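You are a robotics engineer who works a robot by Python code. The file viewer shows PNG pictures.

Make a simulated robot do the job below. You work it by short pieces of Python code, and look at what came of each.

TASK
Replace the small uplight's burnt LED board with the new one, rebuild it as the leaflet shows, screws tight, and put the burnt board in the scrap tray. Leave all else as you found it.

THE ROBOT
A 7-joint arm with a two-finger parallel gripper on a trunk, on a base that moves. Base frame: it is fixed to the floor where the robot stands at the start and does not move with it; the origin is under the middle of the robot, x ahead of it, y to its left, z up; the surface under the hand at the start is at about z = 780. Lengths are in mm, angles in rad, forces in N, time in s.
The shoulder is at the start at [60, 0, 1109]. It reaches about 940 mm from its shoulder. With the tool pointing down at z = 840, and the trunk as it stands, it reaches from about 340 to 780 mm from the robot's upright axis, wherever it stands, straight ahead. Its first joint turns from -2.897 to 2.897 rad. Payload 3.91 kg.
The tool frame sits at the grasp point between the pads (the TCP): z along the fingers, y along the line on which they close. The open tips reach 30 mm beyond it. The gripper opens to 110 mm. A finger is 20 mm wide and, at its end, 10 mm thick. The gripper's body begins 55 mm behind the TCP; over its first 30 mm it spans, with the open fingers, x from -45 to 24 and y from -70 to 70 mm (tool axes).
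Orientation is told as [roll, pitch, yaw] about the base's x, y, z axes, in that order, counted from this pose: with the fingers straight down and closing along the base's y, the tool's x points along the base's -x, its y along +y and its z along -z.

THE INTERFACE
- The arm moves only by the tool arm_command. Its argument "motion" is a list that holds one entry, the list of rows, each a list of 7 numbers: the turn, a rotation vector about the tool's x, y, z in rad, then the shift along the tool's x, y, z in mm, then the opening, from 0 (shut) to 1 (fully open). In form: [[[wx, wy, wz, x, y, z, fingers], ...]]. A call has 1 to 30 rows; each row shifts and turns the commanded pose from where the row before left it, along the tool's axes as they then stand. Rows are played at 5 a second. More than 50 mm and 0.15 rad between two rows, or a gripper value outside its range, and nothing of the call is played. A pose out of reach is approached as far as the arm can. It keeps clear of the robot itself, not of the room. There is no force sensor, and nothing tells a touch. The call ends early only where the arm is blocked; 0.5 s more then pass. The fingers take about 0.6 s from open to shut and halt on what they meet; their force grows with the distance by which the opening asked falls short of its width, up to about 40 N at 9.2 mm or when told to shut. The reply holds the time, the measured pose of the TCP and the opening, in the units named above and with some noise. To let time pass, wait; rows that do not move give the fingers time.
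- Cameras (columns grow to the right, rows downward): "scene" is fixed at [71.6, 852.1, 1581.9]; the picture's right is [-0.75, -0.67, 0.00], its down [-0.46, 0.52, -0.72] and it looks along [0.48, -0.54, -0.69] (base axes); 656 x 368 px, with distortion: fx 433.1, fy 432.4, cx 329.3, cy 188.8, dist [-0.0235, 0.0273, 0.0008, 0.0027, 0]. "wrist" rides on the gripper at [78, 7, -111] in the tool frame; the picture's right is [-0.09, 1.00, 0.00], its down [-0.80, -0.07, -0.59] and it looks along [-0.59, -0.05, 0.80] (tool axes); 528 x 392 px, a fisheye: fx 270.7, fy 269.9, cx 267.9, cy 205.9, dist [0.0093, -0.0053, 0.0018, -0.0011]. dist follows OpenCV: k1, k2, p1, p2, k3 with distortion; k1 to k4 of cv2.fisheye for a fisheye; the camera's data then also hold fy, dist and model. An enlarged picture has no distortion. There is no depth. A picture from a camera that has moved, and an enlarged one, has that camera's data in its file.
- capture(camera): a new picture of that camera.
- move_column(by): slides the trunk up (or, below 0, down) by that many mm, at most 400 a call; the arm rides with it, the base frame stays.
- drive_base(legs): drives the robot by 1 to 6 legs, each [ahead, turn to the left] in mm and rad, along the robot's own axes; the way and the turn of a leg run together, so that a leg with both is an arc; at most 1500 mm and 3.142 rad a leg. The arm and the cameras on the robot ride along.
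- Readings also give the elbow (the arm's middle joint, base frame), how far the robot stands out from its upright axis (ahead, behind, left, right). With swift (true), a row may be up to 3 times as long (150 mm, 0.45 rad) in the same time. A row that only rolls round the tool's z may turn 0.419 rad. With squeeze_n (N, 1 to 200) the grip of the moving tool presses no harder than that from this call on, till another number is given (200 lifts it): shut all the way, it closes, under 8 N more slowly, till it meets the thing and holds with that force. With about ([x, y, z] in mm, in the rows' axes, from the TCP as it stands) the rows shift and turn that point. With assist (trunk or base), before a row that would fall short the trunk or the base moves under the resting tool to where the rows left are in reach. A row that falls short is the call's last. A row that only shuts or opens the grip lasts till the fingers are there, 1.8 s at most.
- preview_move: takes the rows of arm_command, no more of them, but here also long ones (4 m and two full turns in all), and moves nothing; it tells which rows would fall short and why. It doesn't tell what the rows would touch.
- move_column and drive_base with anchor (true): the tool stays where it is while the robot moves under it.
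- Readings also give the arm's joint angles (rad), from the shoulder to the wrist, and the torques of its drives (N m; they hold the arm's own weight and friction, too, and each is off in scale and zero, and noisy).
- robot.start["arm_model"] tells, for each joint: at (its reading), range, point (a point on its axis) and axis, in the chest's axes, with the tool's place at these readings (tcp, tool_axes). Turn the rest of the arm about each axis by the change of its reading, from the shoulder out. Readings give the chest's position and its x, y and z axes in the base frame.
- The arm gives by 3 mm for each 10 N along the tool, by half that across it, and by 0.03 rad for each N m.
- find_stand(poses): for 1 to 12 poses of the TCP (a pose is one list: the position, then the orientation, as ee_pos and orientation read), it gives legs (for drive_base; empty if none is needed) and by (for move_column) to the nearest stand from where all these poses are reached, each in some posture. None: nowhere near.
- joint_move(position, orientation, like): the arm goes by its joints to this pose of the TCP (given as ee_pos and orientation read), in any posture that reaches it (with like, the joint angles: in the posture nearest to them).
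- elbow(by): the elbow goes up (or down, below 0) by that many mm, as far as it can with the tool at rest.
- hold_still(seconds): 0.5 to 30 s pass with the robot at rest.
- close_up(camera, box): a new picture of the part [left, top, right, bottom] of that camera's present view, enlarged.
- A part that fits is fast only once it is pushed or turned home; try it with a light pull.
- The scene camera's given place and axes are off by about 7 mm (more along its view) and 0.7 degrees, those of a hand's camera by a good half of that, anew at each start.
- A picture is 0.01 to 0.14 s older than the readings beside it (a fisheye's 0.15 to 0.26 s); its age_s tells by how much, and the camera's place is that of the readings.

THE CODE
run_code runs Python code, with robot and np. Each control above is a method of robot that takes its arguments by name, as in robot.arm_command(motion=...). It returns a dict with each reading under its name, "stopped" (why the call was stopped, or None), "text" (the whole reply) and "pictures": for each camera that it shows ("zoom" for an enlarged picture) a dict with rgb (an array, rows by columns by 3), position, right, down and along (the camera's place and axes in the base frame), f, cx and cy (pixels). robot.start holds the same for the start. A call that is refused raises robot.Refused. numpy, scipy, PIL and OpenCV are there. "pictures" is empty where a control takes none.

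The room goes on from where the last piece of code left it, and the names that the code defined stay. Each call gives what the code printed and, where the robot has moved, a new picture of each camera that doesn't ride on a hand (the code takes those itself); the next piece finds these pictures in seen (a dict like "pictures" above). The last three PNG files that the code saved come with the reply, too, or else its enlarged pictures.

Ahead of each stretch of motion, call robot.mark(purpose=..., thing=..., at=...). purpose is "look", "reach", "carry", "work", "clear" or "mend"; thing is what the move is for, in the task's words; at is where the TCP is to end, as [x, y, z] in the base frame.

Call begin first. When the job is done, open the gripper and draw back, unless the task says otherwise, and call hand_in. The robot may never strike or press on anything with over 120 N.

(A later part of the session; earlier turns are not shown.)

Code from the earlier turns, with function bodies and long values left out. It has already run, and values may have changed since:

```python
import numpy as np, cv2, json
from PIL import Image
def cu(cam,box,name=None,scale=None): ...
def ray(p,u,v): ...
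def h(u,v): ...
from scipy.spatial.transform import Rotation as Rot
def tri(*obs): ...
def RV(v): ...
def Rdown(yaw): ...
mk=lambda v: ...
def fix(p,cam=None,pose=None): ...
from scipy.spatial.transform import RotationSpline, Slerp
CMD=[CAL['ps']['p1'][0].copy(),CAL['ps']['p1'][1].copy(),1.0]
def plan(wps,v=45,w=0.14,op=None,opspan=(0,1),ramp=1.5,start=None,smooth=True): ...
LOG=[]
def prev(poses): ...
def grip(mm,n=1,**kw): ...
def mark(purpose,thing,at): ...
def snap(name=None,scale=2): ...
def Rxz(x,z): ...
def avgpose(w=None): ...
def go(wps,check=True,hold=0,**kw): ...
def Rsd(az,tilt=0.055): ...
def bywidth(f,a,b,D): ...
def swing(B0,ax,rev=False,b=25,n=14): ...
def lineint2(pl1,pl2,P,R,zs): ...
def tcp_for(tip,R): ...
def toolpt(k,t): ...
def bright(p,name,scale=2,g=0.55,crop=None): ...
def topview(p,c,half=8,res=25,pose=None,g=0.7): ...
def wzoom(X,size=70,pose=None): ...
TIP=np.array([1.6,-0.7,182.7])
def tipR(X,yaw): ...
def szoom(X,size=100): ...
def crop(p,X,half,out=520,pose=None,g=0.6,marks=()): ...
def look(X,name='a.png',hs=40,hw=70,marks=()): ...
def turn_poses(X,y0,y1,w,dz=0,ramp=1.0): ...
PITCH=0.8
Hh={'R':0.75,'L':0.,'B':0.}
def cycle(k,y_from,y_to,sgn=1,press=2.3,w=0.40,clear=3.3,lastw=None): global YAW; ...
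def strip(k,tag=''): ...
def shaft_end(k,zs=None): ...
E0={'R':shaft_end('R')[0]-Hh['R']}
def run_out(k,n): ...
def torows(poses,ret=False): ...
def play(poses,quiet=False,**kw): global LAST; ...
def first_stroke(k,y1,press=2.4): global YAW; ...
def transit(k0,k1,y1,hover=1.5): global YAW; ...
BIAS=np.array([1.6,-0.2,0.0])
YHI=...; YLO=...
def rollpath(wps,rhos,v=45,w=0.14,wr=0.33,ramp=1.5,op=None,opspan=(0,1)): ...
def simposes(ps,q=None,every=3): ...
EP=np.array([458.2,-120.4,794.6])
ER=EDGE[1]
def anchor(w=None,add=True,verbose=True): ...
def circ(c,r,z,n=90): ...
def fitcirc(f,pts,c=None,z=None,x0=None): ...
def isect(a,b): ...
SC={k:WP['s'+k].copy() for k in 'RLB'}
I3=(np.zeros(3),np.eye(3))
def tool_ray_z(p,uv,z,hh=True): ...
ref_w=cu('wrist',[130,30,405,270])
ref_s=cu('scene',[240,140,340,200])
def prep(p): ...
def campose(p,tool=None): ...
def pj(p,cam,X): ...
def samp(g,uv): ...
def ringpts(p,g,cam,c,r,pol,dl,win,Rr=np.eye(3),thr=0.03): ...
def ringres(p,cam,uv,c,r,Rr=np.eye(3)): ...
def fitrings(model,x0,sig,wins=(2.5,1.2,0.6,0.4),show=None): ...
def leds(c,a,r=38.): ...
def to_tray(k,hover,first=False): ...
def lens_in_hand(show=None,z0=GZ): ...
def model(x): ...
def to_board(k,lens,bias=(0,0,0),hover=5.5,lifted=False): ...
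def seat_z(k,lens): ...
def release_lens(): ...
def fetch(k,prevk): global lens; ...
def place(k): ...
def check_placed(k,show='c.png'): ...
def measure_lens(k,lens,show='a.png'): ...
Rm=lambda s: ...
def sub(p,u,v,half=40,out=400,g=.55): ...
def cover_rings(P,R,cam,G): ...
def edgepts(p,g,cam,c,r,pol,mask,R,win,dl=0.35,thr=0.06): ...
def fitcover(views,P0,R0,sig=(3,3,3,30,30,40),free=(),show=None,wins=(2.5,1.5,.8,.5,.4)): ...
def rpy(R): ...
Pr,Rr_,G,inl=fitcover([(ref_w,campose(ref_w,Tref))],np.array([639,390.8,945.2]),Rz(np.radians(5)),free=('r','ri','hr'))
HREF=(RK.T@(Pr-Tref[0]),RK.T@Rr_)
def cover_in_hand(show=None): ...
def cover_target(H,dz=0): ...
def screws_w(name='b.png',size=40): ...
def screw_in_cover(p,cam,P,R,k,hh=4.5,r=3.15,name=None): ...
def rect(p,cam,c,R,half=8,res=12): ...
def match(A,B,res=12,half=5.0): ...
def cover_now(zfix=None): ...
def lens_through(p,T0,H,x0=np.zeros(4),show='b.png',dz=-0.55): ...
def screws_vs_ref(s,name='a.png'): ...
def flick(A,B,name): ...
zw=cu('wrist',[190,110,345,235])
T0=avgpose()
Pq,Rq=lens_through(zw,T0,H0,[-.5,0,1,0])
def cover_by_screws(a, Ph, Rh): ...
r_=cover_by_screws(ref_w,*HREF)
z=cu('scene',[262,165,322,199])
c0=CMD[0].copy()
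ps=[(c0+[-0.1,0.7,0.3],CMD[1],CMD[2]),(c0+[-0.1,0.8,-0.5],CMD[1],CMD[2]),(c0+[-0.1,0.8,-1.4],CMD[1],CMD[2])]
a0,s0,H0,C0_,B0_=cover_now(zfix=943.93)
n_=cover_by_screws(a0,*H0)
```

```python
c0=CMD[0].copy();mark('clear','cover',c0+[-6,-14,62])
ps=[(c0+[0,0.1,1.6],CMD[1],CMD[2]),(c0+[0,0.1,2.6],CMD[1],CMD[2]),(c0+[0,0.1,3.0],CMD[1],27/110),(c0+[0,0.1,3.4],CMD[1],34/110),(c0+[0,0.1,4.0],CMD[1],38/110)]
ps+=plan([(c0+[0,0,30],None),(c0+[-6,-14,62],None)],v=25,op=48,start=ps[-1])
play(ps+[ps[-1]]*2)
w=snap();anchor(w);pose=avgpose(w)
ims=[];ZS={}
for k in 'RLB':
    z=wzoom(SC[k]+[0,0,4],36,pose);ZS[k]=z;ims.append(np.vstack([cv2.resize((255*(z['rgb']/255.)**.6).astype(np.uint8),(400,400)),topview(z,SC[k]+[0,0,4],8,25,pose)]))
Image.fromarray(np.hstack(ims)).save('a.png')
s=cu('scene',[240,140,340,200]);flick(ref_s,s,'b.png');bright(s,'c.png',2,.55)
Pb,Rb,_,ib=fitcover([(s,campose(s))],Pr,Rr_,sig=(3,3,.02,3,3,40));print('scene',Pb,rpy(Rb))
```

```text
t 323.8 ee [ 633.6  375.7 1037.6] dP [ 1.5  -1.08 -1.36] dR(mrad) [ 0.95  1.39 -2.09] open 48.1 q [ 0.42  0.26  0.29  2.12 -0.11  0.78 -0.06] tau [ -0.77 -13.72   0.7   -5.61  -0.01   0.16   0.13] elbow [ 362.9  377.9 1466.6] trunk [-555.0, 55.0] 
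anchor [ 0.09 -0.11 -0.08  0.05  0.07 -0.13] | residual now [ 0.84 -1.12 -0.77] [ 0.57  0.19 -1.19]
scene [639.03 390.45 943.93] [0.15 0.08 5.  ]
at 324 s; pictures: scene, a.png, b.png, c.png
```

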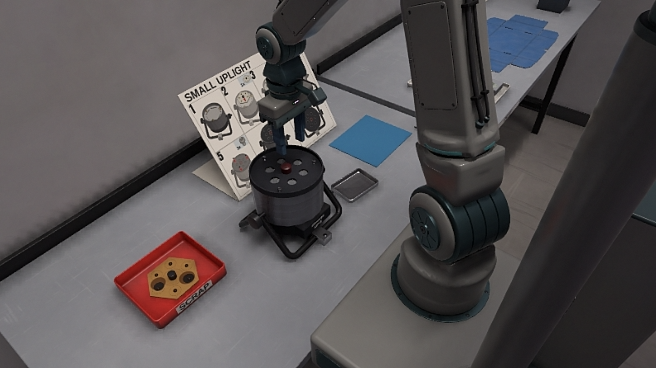

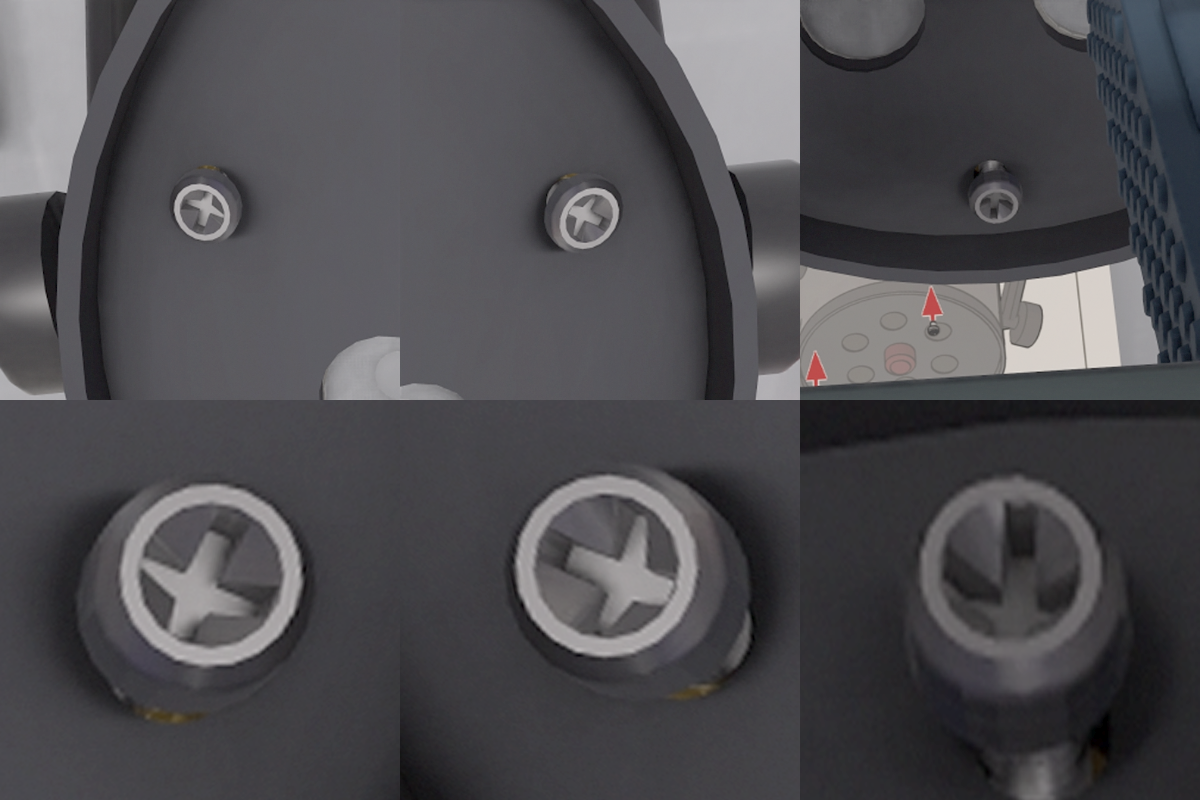

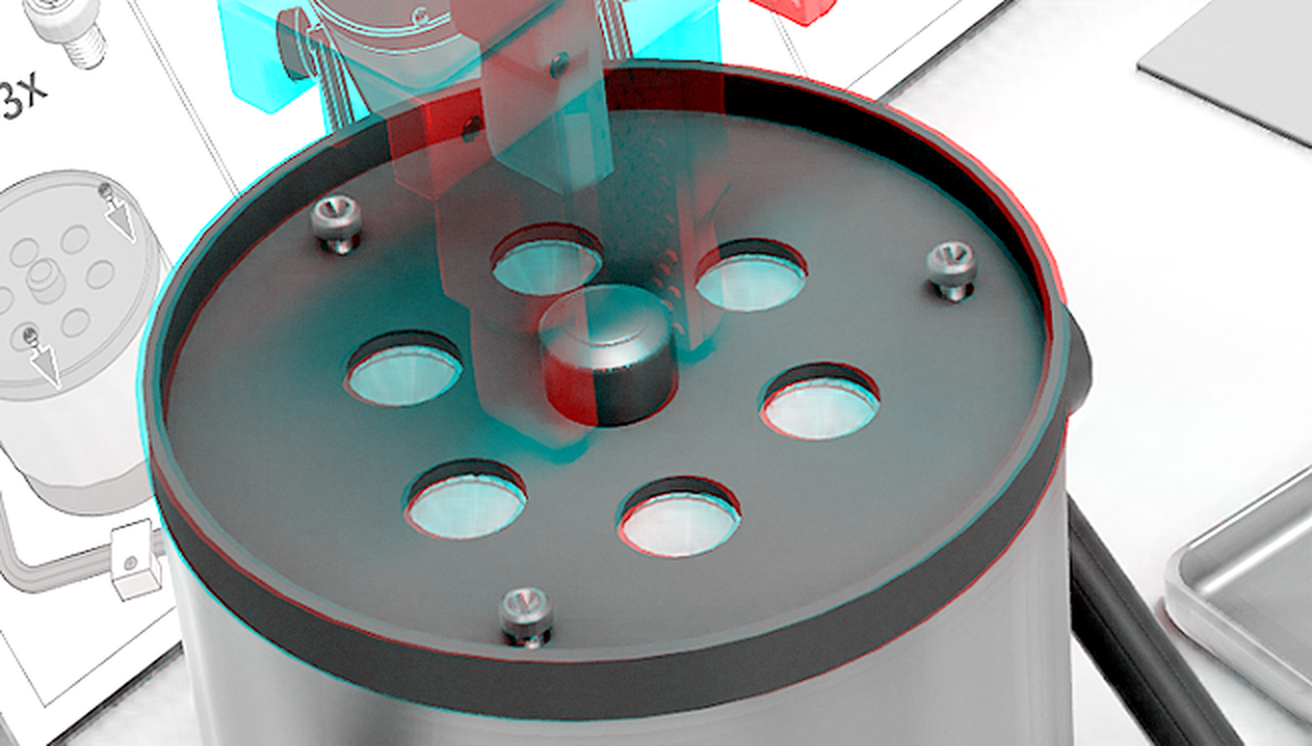

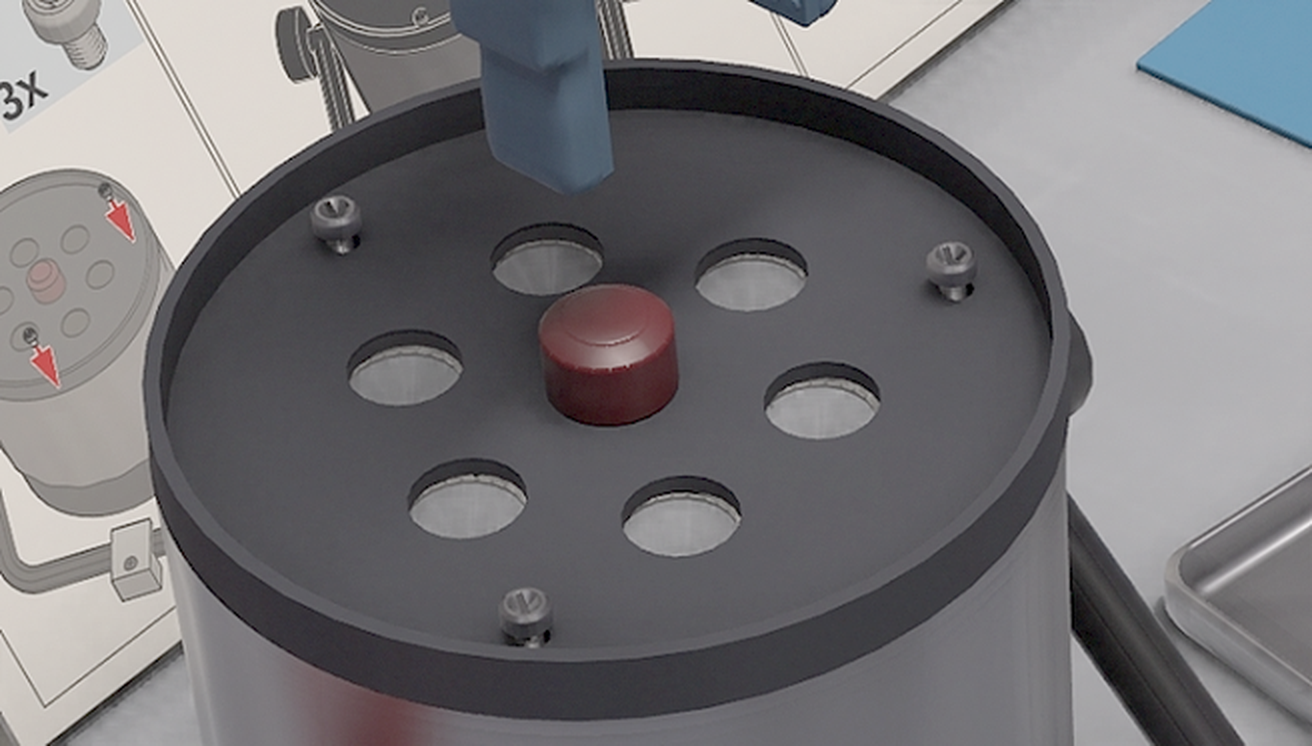

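```python
CROSS={'R':-20.,'L':-23.,'B':-1.};HC={}
ims=[]
for k in 'RLB':
    z=ZS[k];cam=campose(z,pose)
    def model(x): return [(z,cam,SC[k]+[x[0],x[1],4],3.22,1,0.55)]
    x,inl=fitrings(model,[0,0],[3,3],wins=(2.2,1.2,.6,.4));HC[k]=x;print(k,x,inl)
    im=cv2.resize(topview(z,SC[k]+[x[0],x[1],4],4.5,25,pose,0.6),(540,540),interpolation=cv2.INTER_CUBIC)
    a=np.radians(CROSS[k])
    for b in (a,a+np.pi/2):
        d=np.array([-np.sin(b),-np.cos(b)]);n=np.array([-d[1],d[0]])
        for o in np.arange(-200,201,40):
            for t in np.arange(-260,261,8): 
                p=270+n*o+d*t
                if 0<=p.min() and p.max()<540: im[int(p[1]),int(p[0])]=(0,255,0)
    ims.append(im)
Image.fromarray(np.hstack(ims)).save('a.png')
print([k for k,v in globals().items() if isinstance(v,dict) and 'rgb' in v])
print(EP,ER,YLO,YHI,PITCH,E0,Hh,BIAS,TIP)
for i,(r,c) in enumerate(LOG):
    if 170<r['clock']<215: print(i,round(r['clock'],1),np.round(c[0],1),round(c[2]*110),np.round(r['joint angles'],2))
```

```text
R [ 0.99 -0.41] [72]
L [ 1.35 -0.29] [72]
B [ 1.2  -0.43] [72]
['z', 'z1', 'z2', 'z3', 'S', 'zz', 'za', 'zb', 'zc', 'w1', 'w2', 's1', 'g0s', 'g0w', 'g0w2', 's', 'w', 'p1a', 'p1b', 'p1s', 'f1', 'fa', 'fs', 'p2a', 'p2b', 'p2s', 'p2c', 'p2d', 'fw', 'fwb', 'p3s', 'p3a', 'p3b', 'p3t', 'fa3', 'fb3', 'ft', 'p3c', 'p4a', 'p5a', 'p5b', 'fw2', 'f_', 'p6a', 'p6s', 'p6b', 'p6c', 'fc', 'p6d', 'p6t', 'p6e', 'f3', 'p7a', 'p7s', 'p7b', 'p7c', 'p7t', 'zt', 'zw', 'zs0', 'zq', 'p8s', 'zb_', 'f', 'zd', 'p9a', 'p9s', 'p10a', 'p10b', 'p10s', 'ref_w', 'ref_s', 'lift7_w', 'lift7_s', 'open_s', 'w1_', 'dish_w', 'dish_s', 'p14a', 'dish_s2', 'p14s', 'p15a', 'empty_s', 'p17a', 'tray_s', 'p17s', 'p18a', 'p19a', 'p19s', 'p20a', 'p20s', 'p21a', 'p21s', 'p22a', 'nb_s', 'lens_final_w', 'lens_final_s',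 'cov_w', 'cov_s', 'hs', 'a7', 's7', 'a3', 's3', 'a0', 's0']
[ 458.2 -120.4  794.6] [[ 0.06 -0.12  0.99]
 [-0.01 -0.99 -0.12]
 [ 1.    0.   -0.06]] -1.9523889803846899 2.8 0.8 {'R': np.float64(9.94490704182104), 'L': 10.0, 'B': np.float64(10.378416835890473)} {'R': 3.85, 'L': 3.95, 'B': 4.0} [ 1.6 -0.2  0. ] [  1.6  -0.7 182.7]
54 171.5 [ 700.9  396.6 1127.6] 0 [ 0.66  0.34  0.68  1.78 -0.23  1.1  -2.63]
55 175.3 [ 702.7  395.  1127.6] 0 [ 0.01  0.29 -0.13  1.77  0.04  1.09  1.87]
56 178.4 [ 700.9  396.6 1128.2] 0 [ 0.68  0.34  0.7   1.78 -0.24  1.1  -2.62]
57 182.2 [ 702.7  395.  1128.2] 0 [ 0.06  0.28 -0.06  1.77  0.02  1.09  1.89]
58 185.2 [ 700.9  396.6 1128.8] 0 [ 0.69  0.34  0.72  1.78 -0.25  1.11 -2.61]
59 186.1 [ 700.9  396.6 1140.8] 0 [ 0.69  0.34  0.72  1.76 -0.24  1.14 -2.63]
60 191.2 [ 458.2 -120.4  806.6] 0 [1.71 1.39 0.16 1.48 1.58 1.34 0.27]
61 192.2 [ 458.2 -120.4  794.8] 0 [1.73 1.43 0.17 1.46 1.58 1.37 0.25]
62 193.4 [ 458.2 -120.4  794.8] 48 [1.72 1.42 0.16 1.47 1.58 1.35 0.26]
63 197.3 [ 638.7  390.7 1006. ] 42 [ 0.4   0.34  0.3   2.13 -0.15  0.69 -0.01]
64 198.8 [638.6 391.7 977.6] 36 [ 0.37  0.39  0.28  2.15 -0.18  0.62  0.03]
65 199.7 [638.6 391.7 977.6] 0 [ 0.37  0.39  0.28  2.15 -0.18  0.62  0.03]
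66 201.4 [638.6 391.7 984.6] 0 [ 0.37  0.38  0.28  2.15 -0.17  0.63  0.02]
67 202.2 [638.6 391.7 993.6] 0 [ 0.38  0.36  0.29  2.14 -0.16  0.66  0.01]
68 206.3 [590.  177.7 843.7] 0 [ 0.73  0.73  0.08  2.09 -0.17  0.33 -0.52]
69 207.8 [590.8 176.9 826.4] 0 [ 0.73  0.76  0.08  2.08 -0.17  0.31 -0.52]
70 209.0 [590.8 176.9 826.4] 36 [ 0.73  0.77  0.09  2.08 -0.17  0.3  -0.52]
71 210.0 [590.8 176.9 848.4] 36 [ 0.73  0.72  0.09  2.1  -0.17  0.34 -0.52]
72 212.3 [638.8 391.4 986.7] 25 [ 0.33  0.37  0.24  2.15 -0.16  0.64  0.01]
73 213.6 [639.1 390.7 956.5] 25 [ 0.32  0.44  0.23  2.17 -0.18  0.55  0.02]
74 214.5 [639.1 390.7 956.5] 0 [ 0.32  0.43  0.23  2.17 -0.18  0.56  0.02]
at 324 s; pictures: a.png
```

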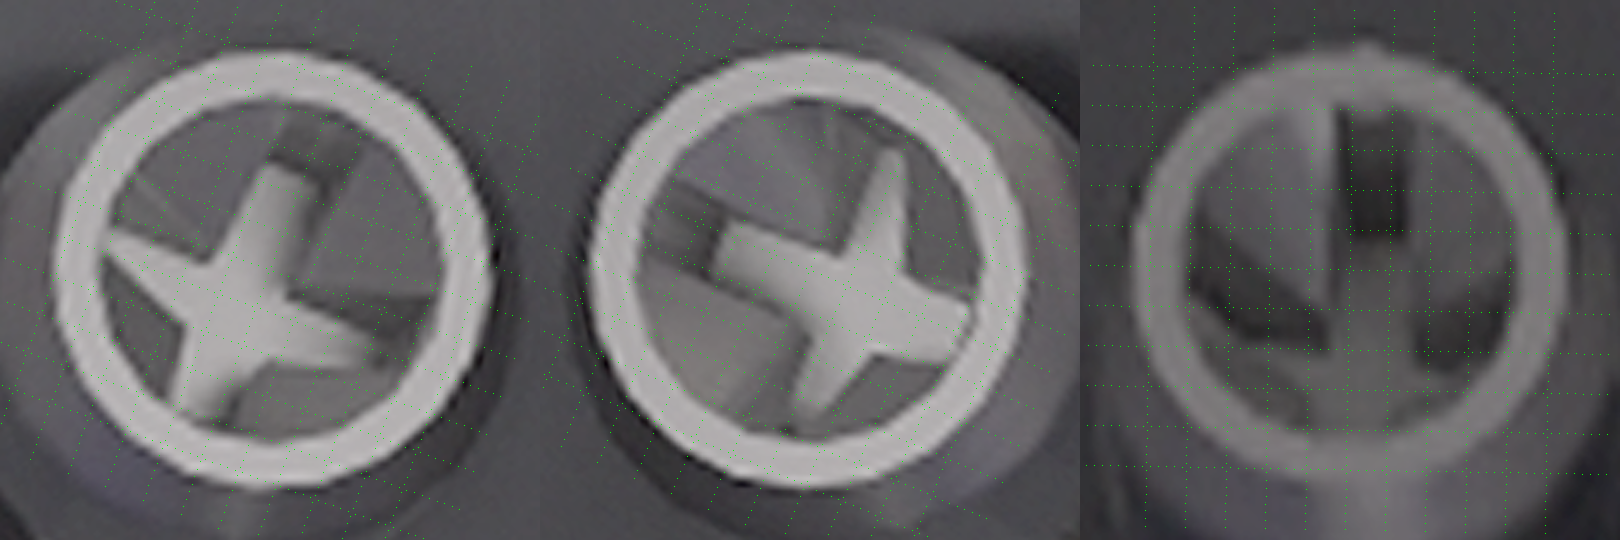

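```python
CROSS={'R':-22.,'L':-22.,'B':-1.}
RU=Rdown(-2.95);slE=Slerp([0,1],Rot.from_matrix([RU,ER]));Re=lambda s:slE(s).as_matrix()
c0=CMD[0].copy();rv=Rot.from_matrix(RU.T@CMD[1]).as_rotvec();print(rv)
rho0=-3.04;Rst=CMD[1]@RV([0,0,-rho0])
wps=[(c0,Rst),(np.array([585,200,1030.]),Re(.33)),(np.array([505,-20,945.]),Re(.78)),(EP+[2,3,75],Re(.985)),(EP+[0,0,32],ER)]
ps=rollpath(wps,[rho0,-1.85,-0.5,-0.02,0],op=50)
print(len(ps));simposes(ps,every=2);print(prev(ps))
```

```text
[ 0.   -0.01 -3.03]
16
0 [ 0.45  0.23  0.26  2.15 -0.09  0.72 -0.02] e0.000 tcp [ 629.  362. 1039.] tip [634. 360. 856.] elbow [ 352.  379. 1471.]
2 [0.61 0.16 0.17 2.29 0.14 0.47 0.09] e0.000 tcp [ 610.  287. 1036.] tip [653. 288. 859.] elbow [ 320.  371. 1479.]
4 [ 0.99  0.17  0.25  2.37  0.86  0.33 -0.32] e0.000 tcp [ 587.  206. 1031.] tip [671. 207. 868.] elbow [ 303.  340. 1477.]
6 [ 1.32  0.31  0.3   2.36  1.52  0.48 -0.69] e0.000 tcp [ 561.  127. 1014.] tip [681. 125. 876.] elbow [ 292.  275. 1460.]
8 [ 1.49  0.54  0.24  2.27  1.68  0.74 -0.58] e0.000 tcp [534.  52. 983.] tip [682.  47. 877.] elbow [ 277.  192. 1417.]
10 [ 1.64  0.8   0.22  2.08  1.65  0.98 -0.28] e0.000 tcp [506. -18. 946.] tip [674. -29. 877.] elbow [ 245.  116. 1347.]
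12 [1.73 1.04 0.22 1.81 1.57 1.15 0.11] e0.000 tcp [475. -88. 908.] tip [ 653. -104.  870.] elbow [ 211.   68. 1269.]
14 [1.78 1.3  0.23 1.57 1.54 1.28 0.27] e0.000 tcp [ 459. -120.  843.] tip [ 640. -141.  832.] elbow [ 192.   41. 1175.]
15 [1.78 1.35 0.23 1.53 1.53 1.29 0.27] e0.000 tcp [ 458. -120.  827.] tip [ 639. -141.  818.] elbow [ 192.   38. 1158.]
every row is in reach
at 324 s; pictures: scene
```

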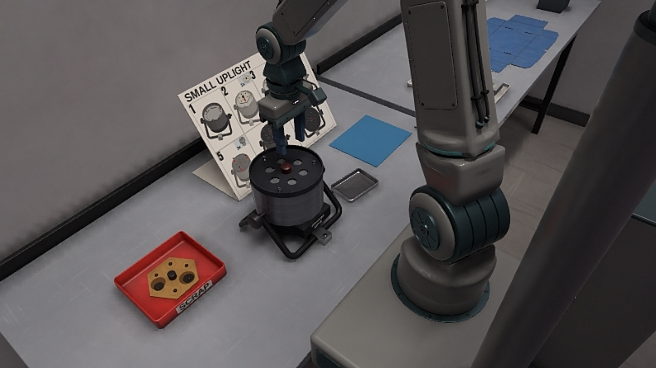

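```python
mark('reach','screwdriver',EP)
play(ps+[ps[-1]]*2,swift=True)
w=snap('a.png');anchor(w)
sd_w=cu('wrist',[170,20,370,270],'b.png',2)
```

```text
t 327.6 ee [ 457.9 -120.   827. ] dP [-0.3  0.4  0.4] dR(mrad) [-0.03 -1.21  1.4 ] open 49.1 q [1.79 1.35 0.25 1.54 1.52 1.27 0.26] tau [ -0.7  -23.49   3.54  -2.15   0.26   1.13  -0.03] elbow [ 184.1   38.  1157.5] trunk [-555.0, 55.0] 
anchor [-0.08  0.02  0.01  0.    0.01 -0.09] | residual now [-0.85  0.2   0.12] [ 0.22 -0.68  1.34]
at 328 s; pictures: scene, a.png, b.png
```

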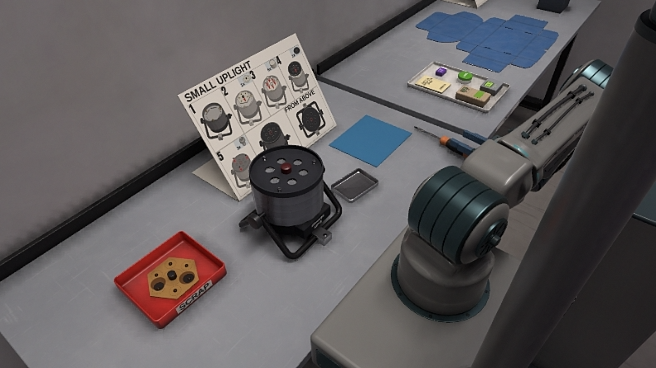

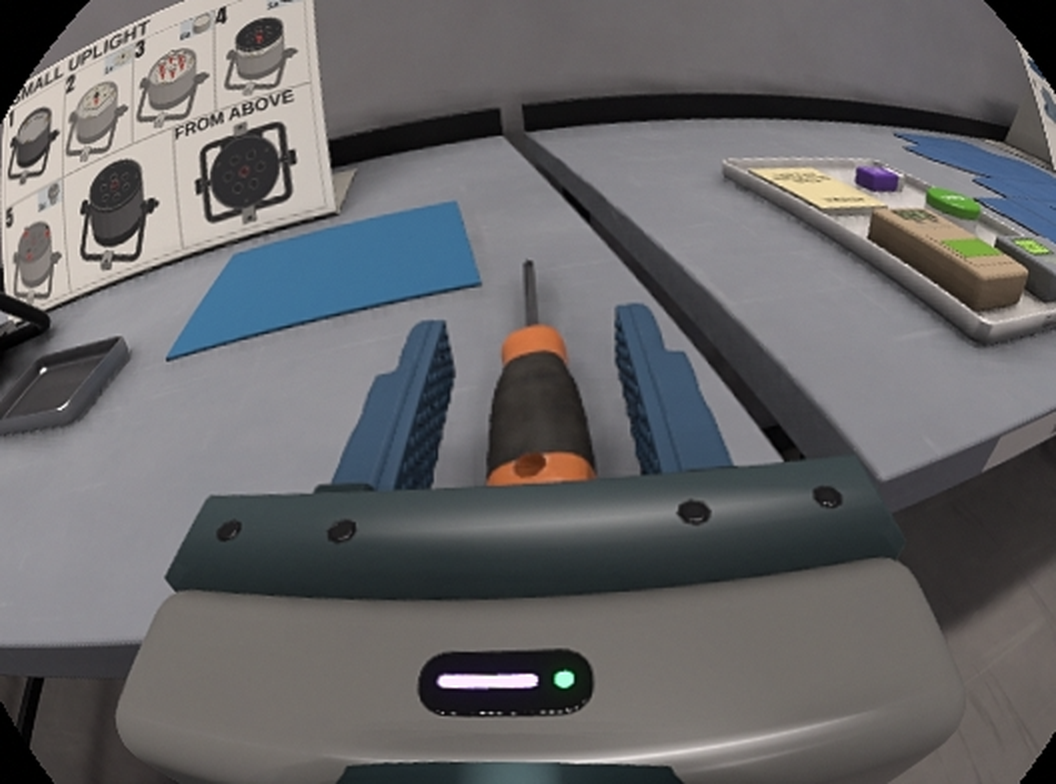

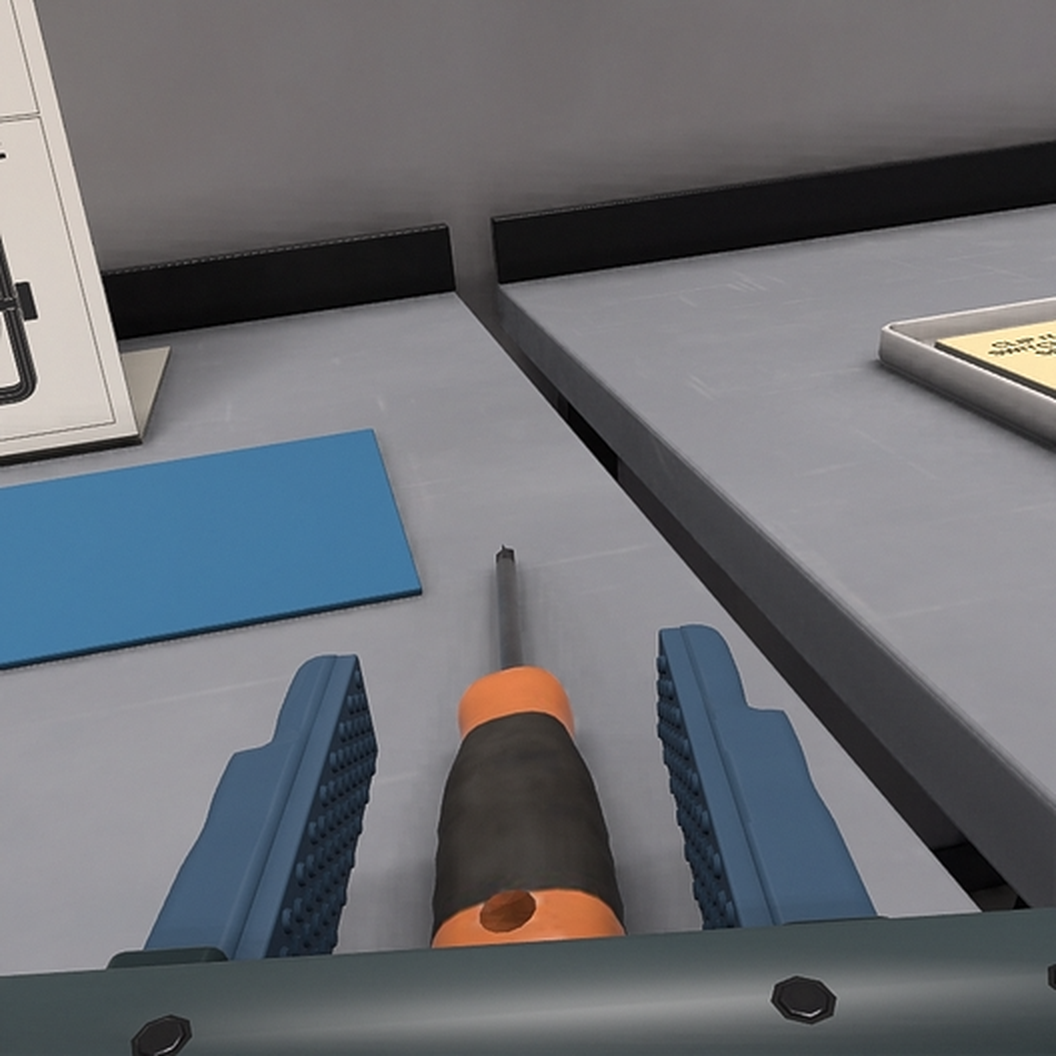

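```python
pose=avgpose();f=fix(sd_w,pose=pose)
def onplane(f,uv,P,n):
    o,d=ray(f,*uv);return o+d*((P-o)@n)/(d@n)
pts=[]
for uv in ((526,890),(520.5,790),(515.5,715),(511.5,660),(506,565),(504,546)):
    X=onplane(f,h(*uv),EP,ER[:,0]);pts.append(X);print(X,'in EP frame',ER.T@(X-EP))
print('tool in EP frame',ER.T@(pose[0]-EP))
s=szoom(np.array([540,-128,790.]),90);bright(s,'a.png',2,.7);sd_s=s
z=cu('wrist',[244,115,284,155],'b.png',2)
```

```text
[ 469.61 -121.18  793.94] in EP frame [ 0.   -0.58 11.44]
[ 501.08 -123.92  792.1 ] in EP frame [-0.   -1.6  43.06]
[ 531.76 -126.37  790.32] in EP frame [-0.   -2.8  73.88]
[ 559.8  -128.53  788.69] in EP frame [  0.    -3.99 102.02]
[ 624.72 -133.98  784.91] in EP frame [  0.    -6.29 167.24]
[ 641.36 -135.08  783.94] in EP frame [ -0.    -7.17 183.91]
tool in EP frame [32.01 -0.12 -2.81]
at 328 s; pictures: a.png, b.png
```

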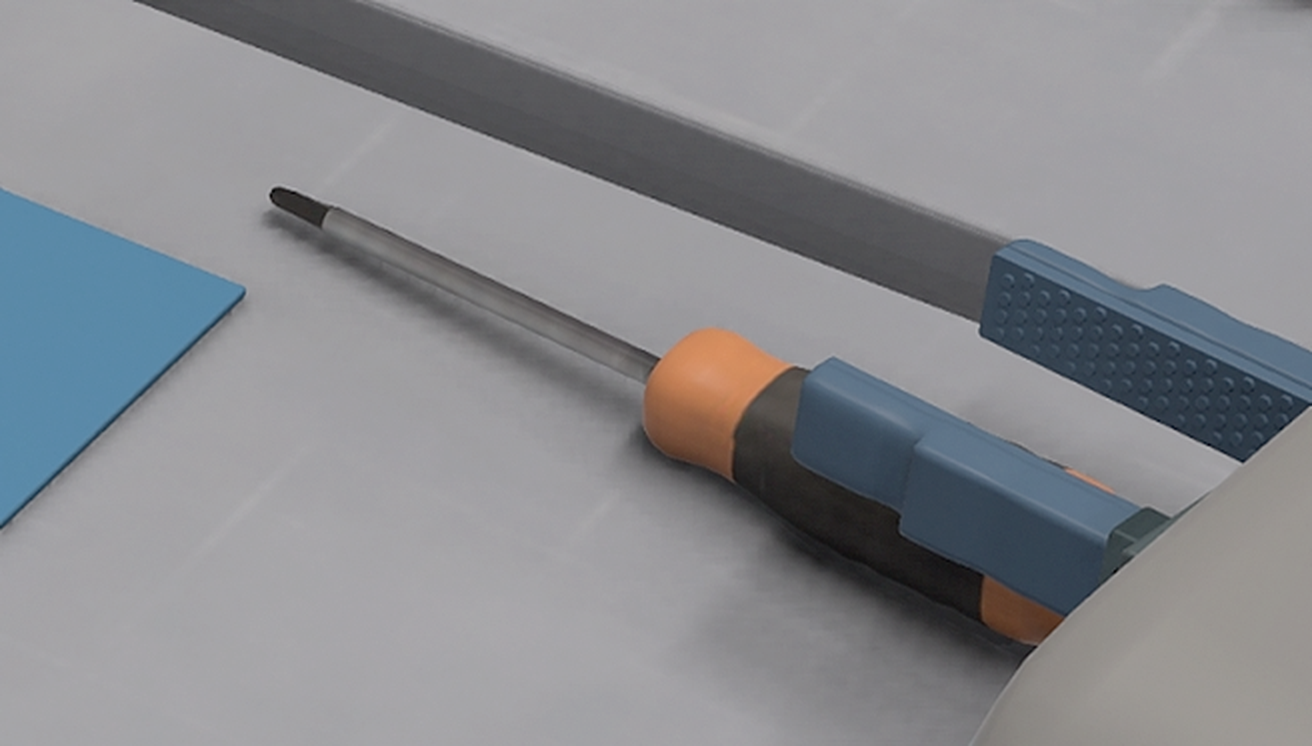

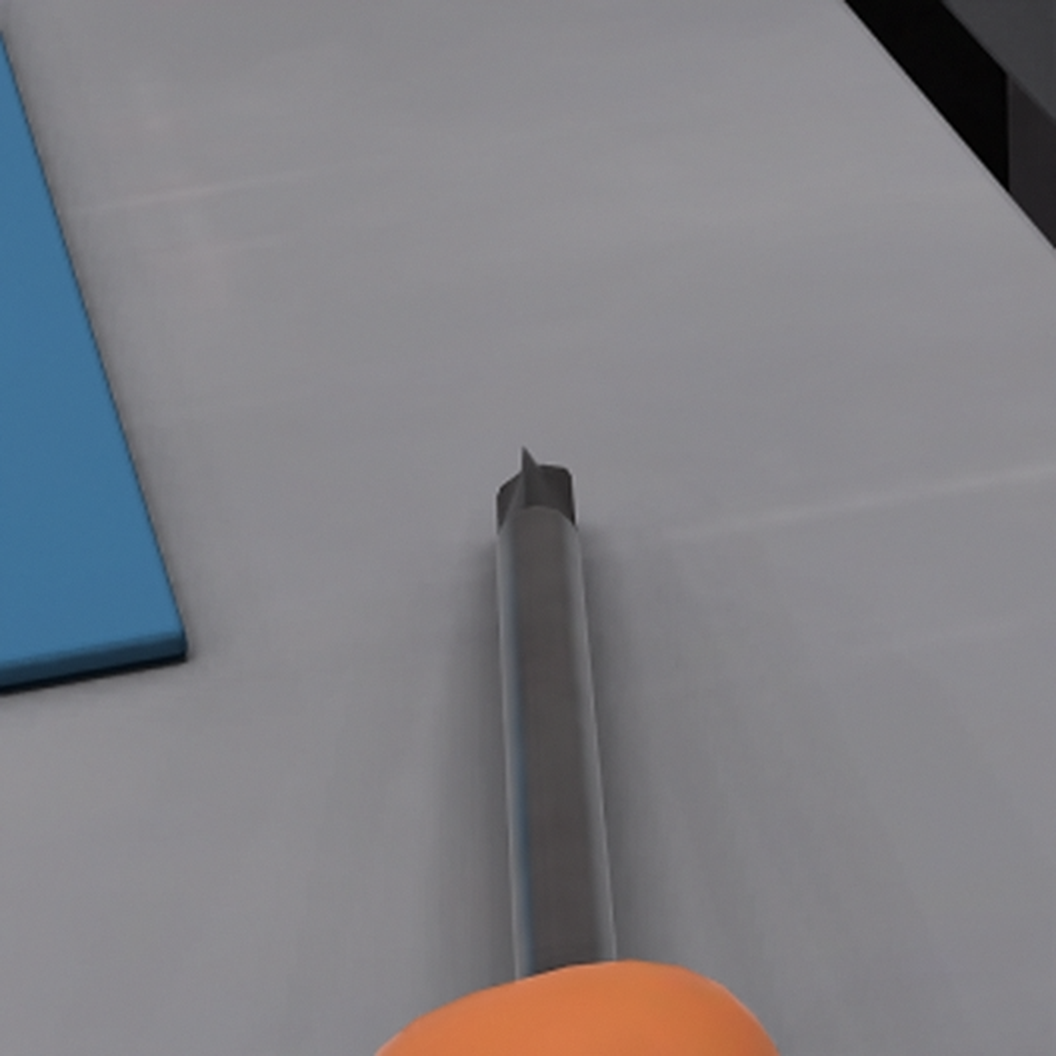

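```python
X,e=tri((fix(sd_s),h(271,193)),(fix(z,pose=pose),h(536,472)));print('tip',X,e,ER.T@(X-EP))
X2,e=tri((fix(sd_s),h(326,217)),(fix(z,pose=pose),h(538,535)));print('shaft end',X2,e,ER.T@(X2-EP))
ER2=ER@RV([0.038,0,0])@RV([0,0.004,0]);EP2=EP+ER@np.array([0.3,-0.1,0.3])
mark('reach','screwdriver',EP2)
go([(EP2+[0,0,10],ER2),(EP2,ER2)],v=14,ramp=1,op=46,hold=2)
z=cu('wrist',[170,20,370,270],'a.png',2)
```

```text
tip [ 638.72 -135.47  784.12] [0.54, 0.54] [  0.04  -6.47 181.34]
shaft end [ 623.99 -134.11  785.65] [0.48, 0.48] [  0.7   -6.07 166.48]
t 329.2 ee [ 458.7 -120.5  795.7] dP [ 0.17 -0.16  0.82] dR(mrad) [ 1.43 -1.42 -0.63] open 45.9 q [1.77 1.44 0.23 1.44 1.48 1.3  0.29] tau [ -0.36 -23.25   3.46  -2.23   0.32   1.16   0.  ] elbow [ 195.7   32.7 1124.2] trunk [-555.0, 55.0]
at 329 s; pictures: scene, a.png
```

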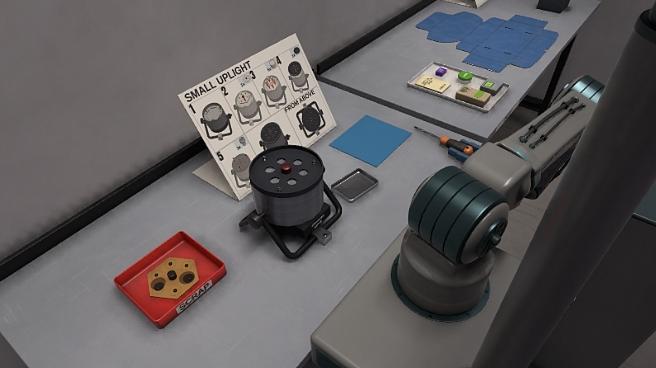

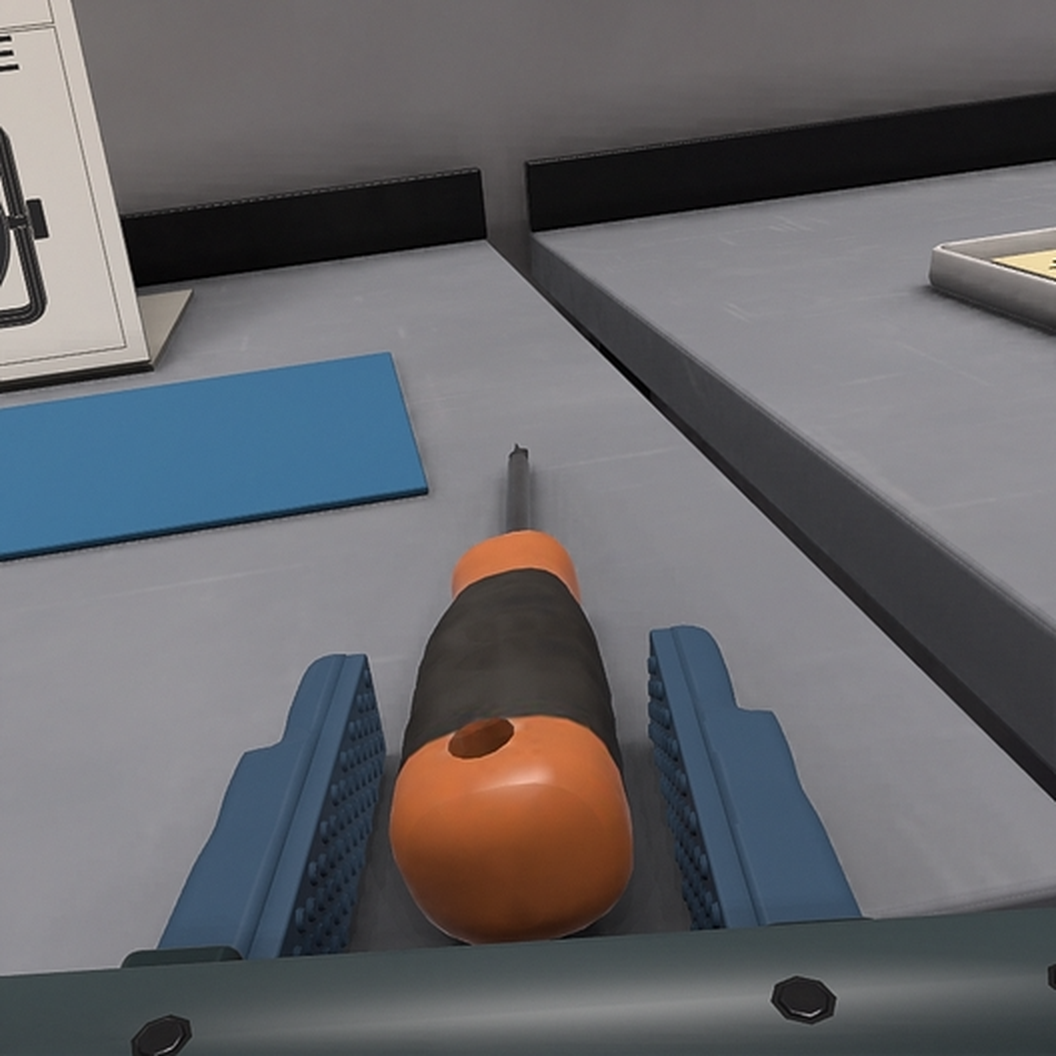

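```python
grip(0,squeeze_n=200)
za=cu('wrist',[170,20,370,270])
mark('carry','screwdriver',SC['R']+[0,0,195])
go([(CMD[0]+[0,0,16],None)],v=14,ramp=1,hold=2)
zb=cu('wrist',[170,20,370,270],'a.png',2);pose=avgpose()
z=wzoom(pose[0]+pose[1]@TIP,30);bright(z,'b.png',2,.7);s=szoom(pose[0]+pose[1]@(TIP-[0,0,30]),50);bright(s,'c.png',2,.7)
```

```text
t 330.1 ee [ 458.6 -120.9  795.8] dP [ 0.07 -0.56  0.92] dR(mrad) [ 1.95  0.53 -2.64] open 32.5 q [1.77 1.43 0.23 1.44 1.48 1.3  0.29] tau [ -0.31 -23.33   3.49  -2.59   0.33   1.41   0.05] elbow [ 191.8   34.7 1121.5] trunk [-555.0, 55.0] 
t 331.2 ee [ 459.  -120.3  811.8] dP [0.47 0.04 0.92] dR(mrad) [ 1.84  0.54 -2.64] open 32.5 q [1.78 1.4  0.24 1.47 1.48 1.3  0.3 ] tau [ -0.21 -23.49   3.57  -2.98   0.33   1.46   0.05] elbow [ 192.7   34.5 1141.3] trunk [-555.0, 55.0]
at 331 s; pictures: scene, a.png, b.png, c.png
```

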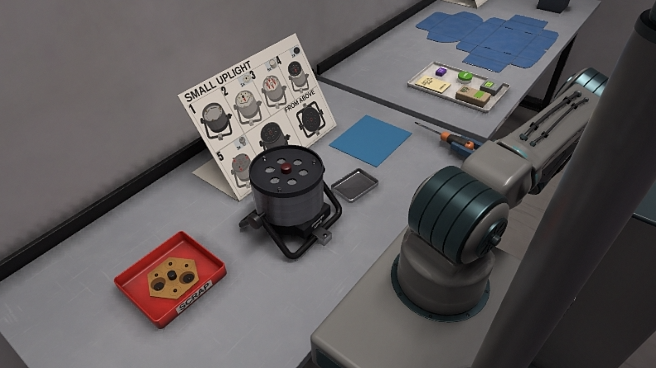

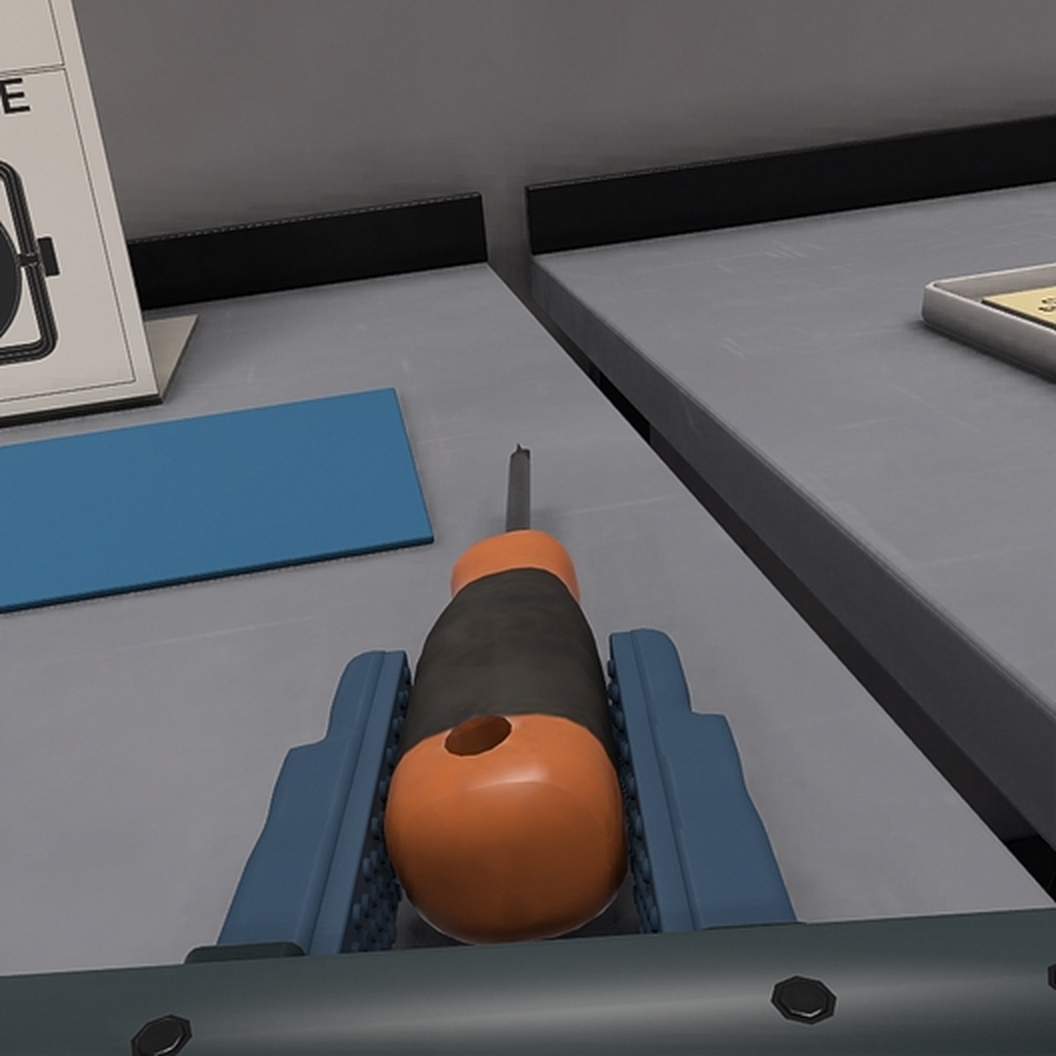

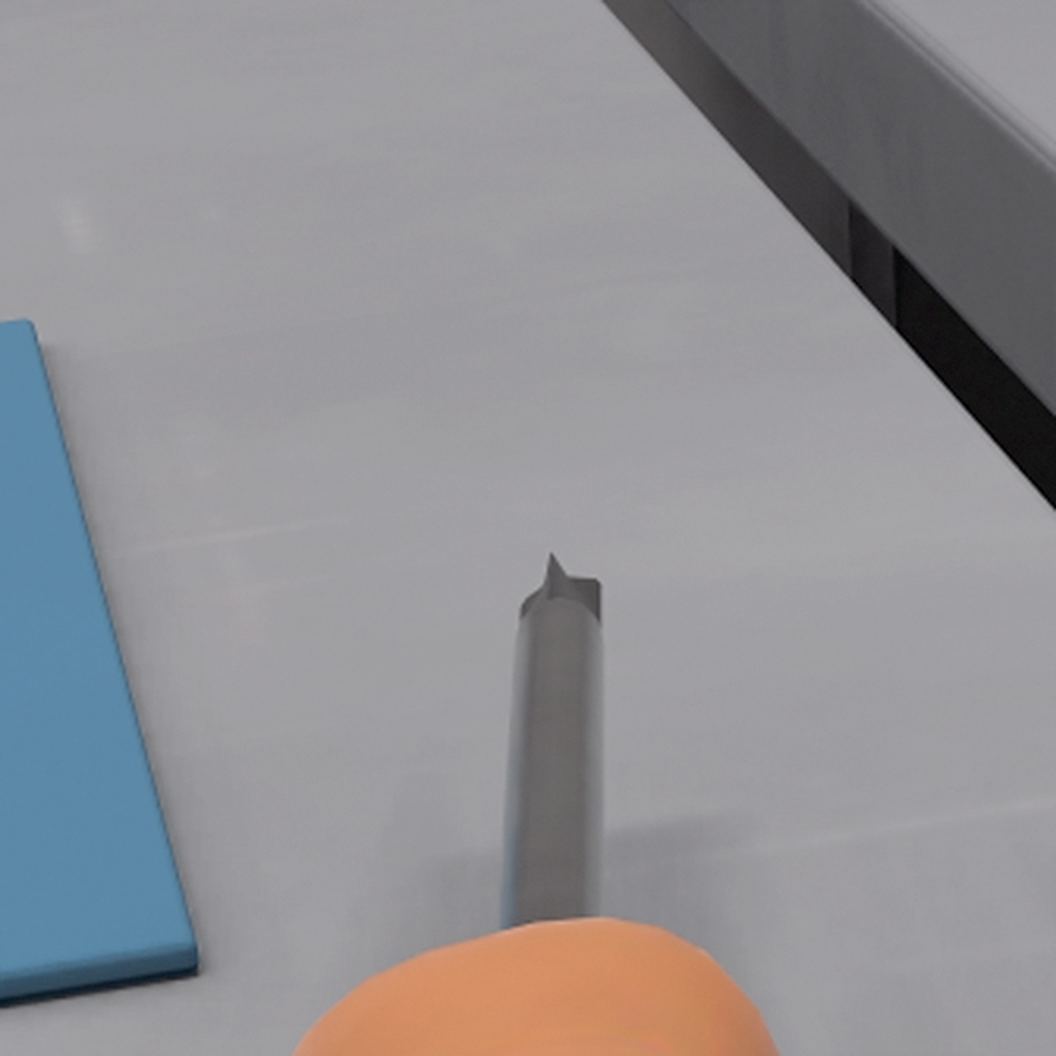

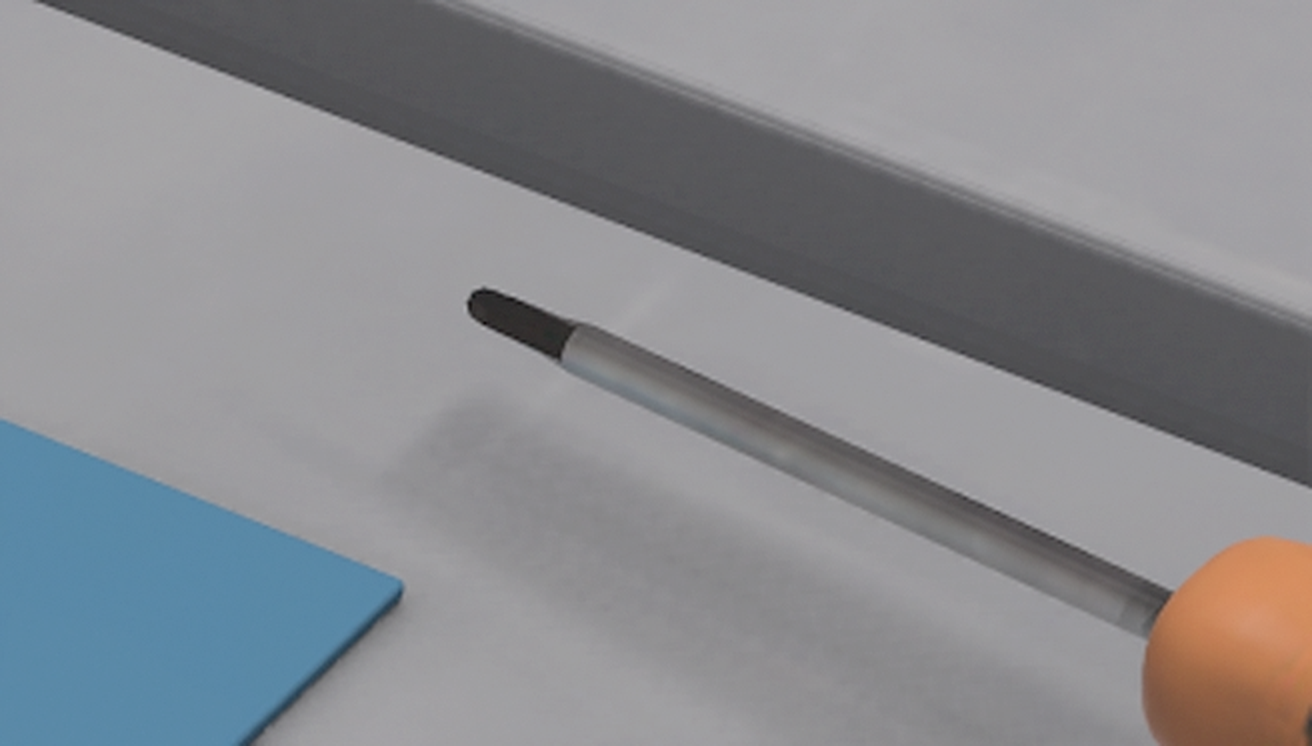

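```python
fz=fix(z,pose=pose);fs=fix(s)
X,e=tri((fs,h(468,300)),(fz,h(561,582)));print('tip',pose[1].T@(X-pose[0]),e)
X2,e=tri((fs,h(571,341)),(fz,h(560,622)));print('shaft end',pose[1].T@(X2-pose[0]),e)
fI=fix(z,pose=I3)
for zz in (179,181):
    P_=[onplane(fI,h(*uv),np.array([0,0,zz]),np.array([0,0,1.])) for uv in ((553,553),(520.5,604),(601,580))]
    c=(P_[1]+P_[2])/2;print(zz,'centre',c,'top flute',np.degrees(np.arctan2(*(P_[0]-c)[[1,0]])),np.linalg.norm(P_[0]-c),'side',np.degrees(np.arctan2(*(P_[2]-P_[1])[[1,0]]))-90,np.linalg.norm(P_[2]-P_[1])/2)
# earlier grip, for comparison
L=[]
for nm in ('zt','p7t','p6t','p6e','p7b','p7c','zq','zd'):
    p=globals()[nm]
    if p['rgb'].shape[0]==528:
        try: L.append(crop(p,np.array([1.6,-0.7,180]),p['f']*8/300,260,pose=I3,g=.7));cv2.putText(L[-1],nm,(4,14),0,.5,(255,255,0))
        except Exception as ex: print(nm,ex)
L.append(crop(z,np.array([1.6,-0.7,180]),z['f']*8/300,260,pose=I3,g=.7))
Image.fromarray(np.hstack(L)).save('a.png')
```

```text
tip [ -1.38   1.19 181.57] [0.31, 0.31]
shaft end [ -0.13   1.14 166.37] [0.53, 0.53]
179 centre [ -1.1    1.32 179.  ] top flute -6.381854862145933 2.7453350126900826 side -10.88361221352281 3.004467849396225
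181 centre [ -1.64   1.27 181.  ] top flute -6.381854862145934 2.7641020870102815 side -10.883612213522639 3.0250063524064728
at 331 s; pictures: a.png
```

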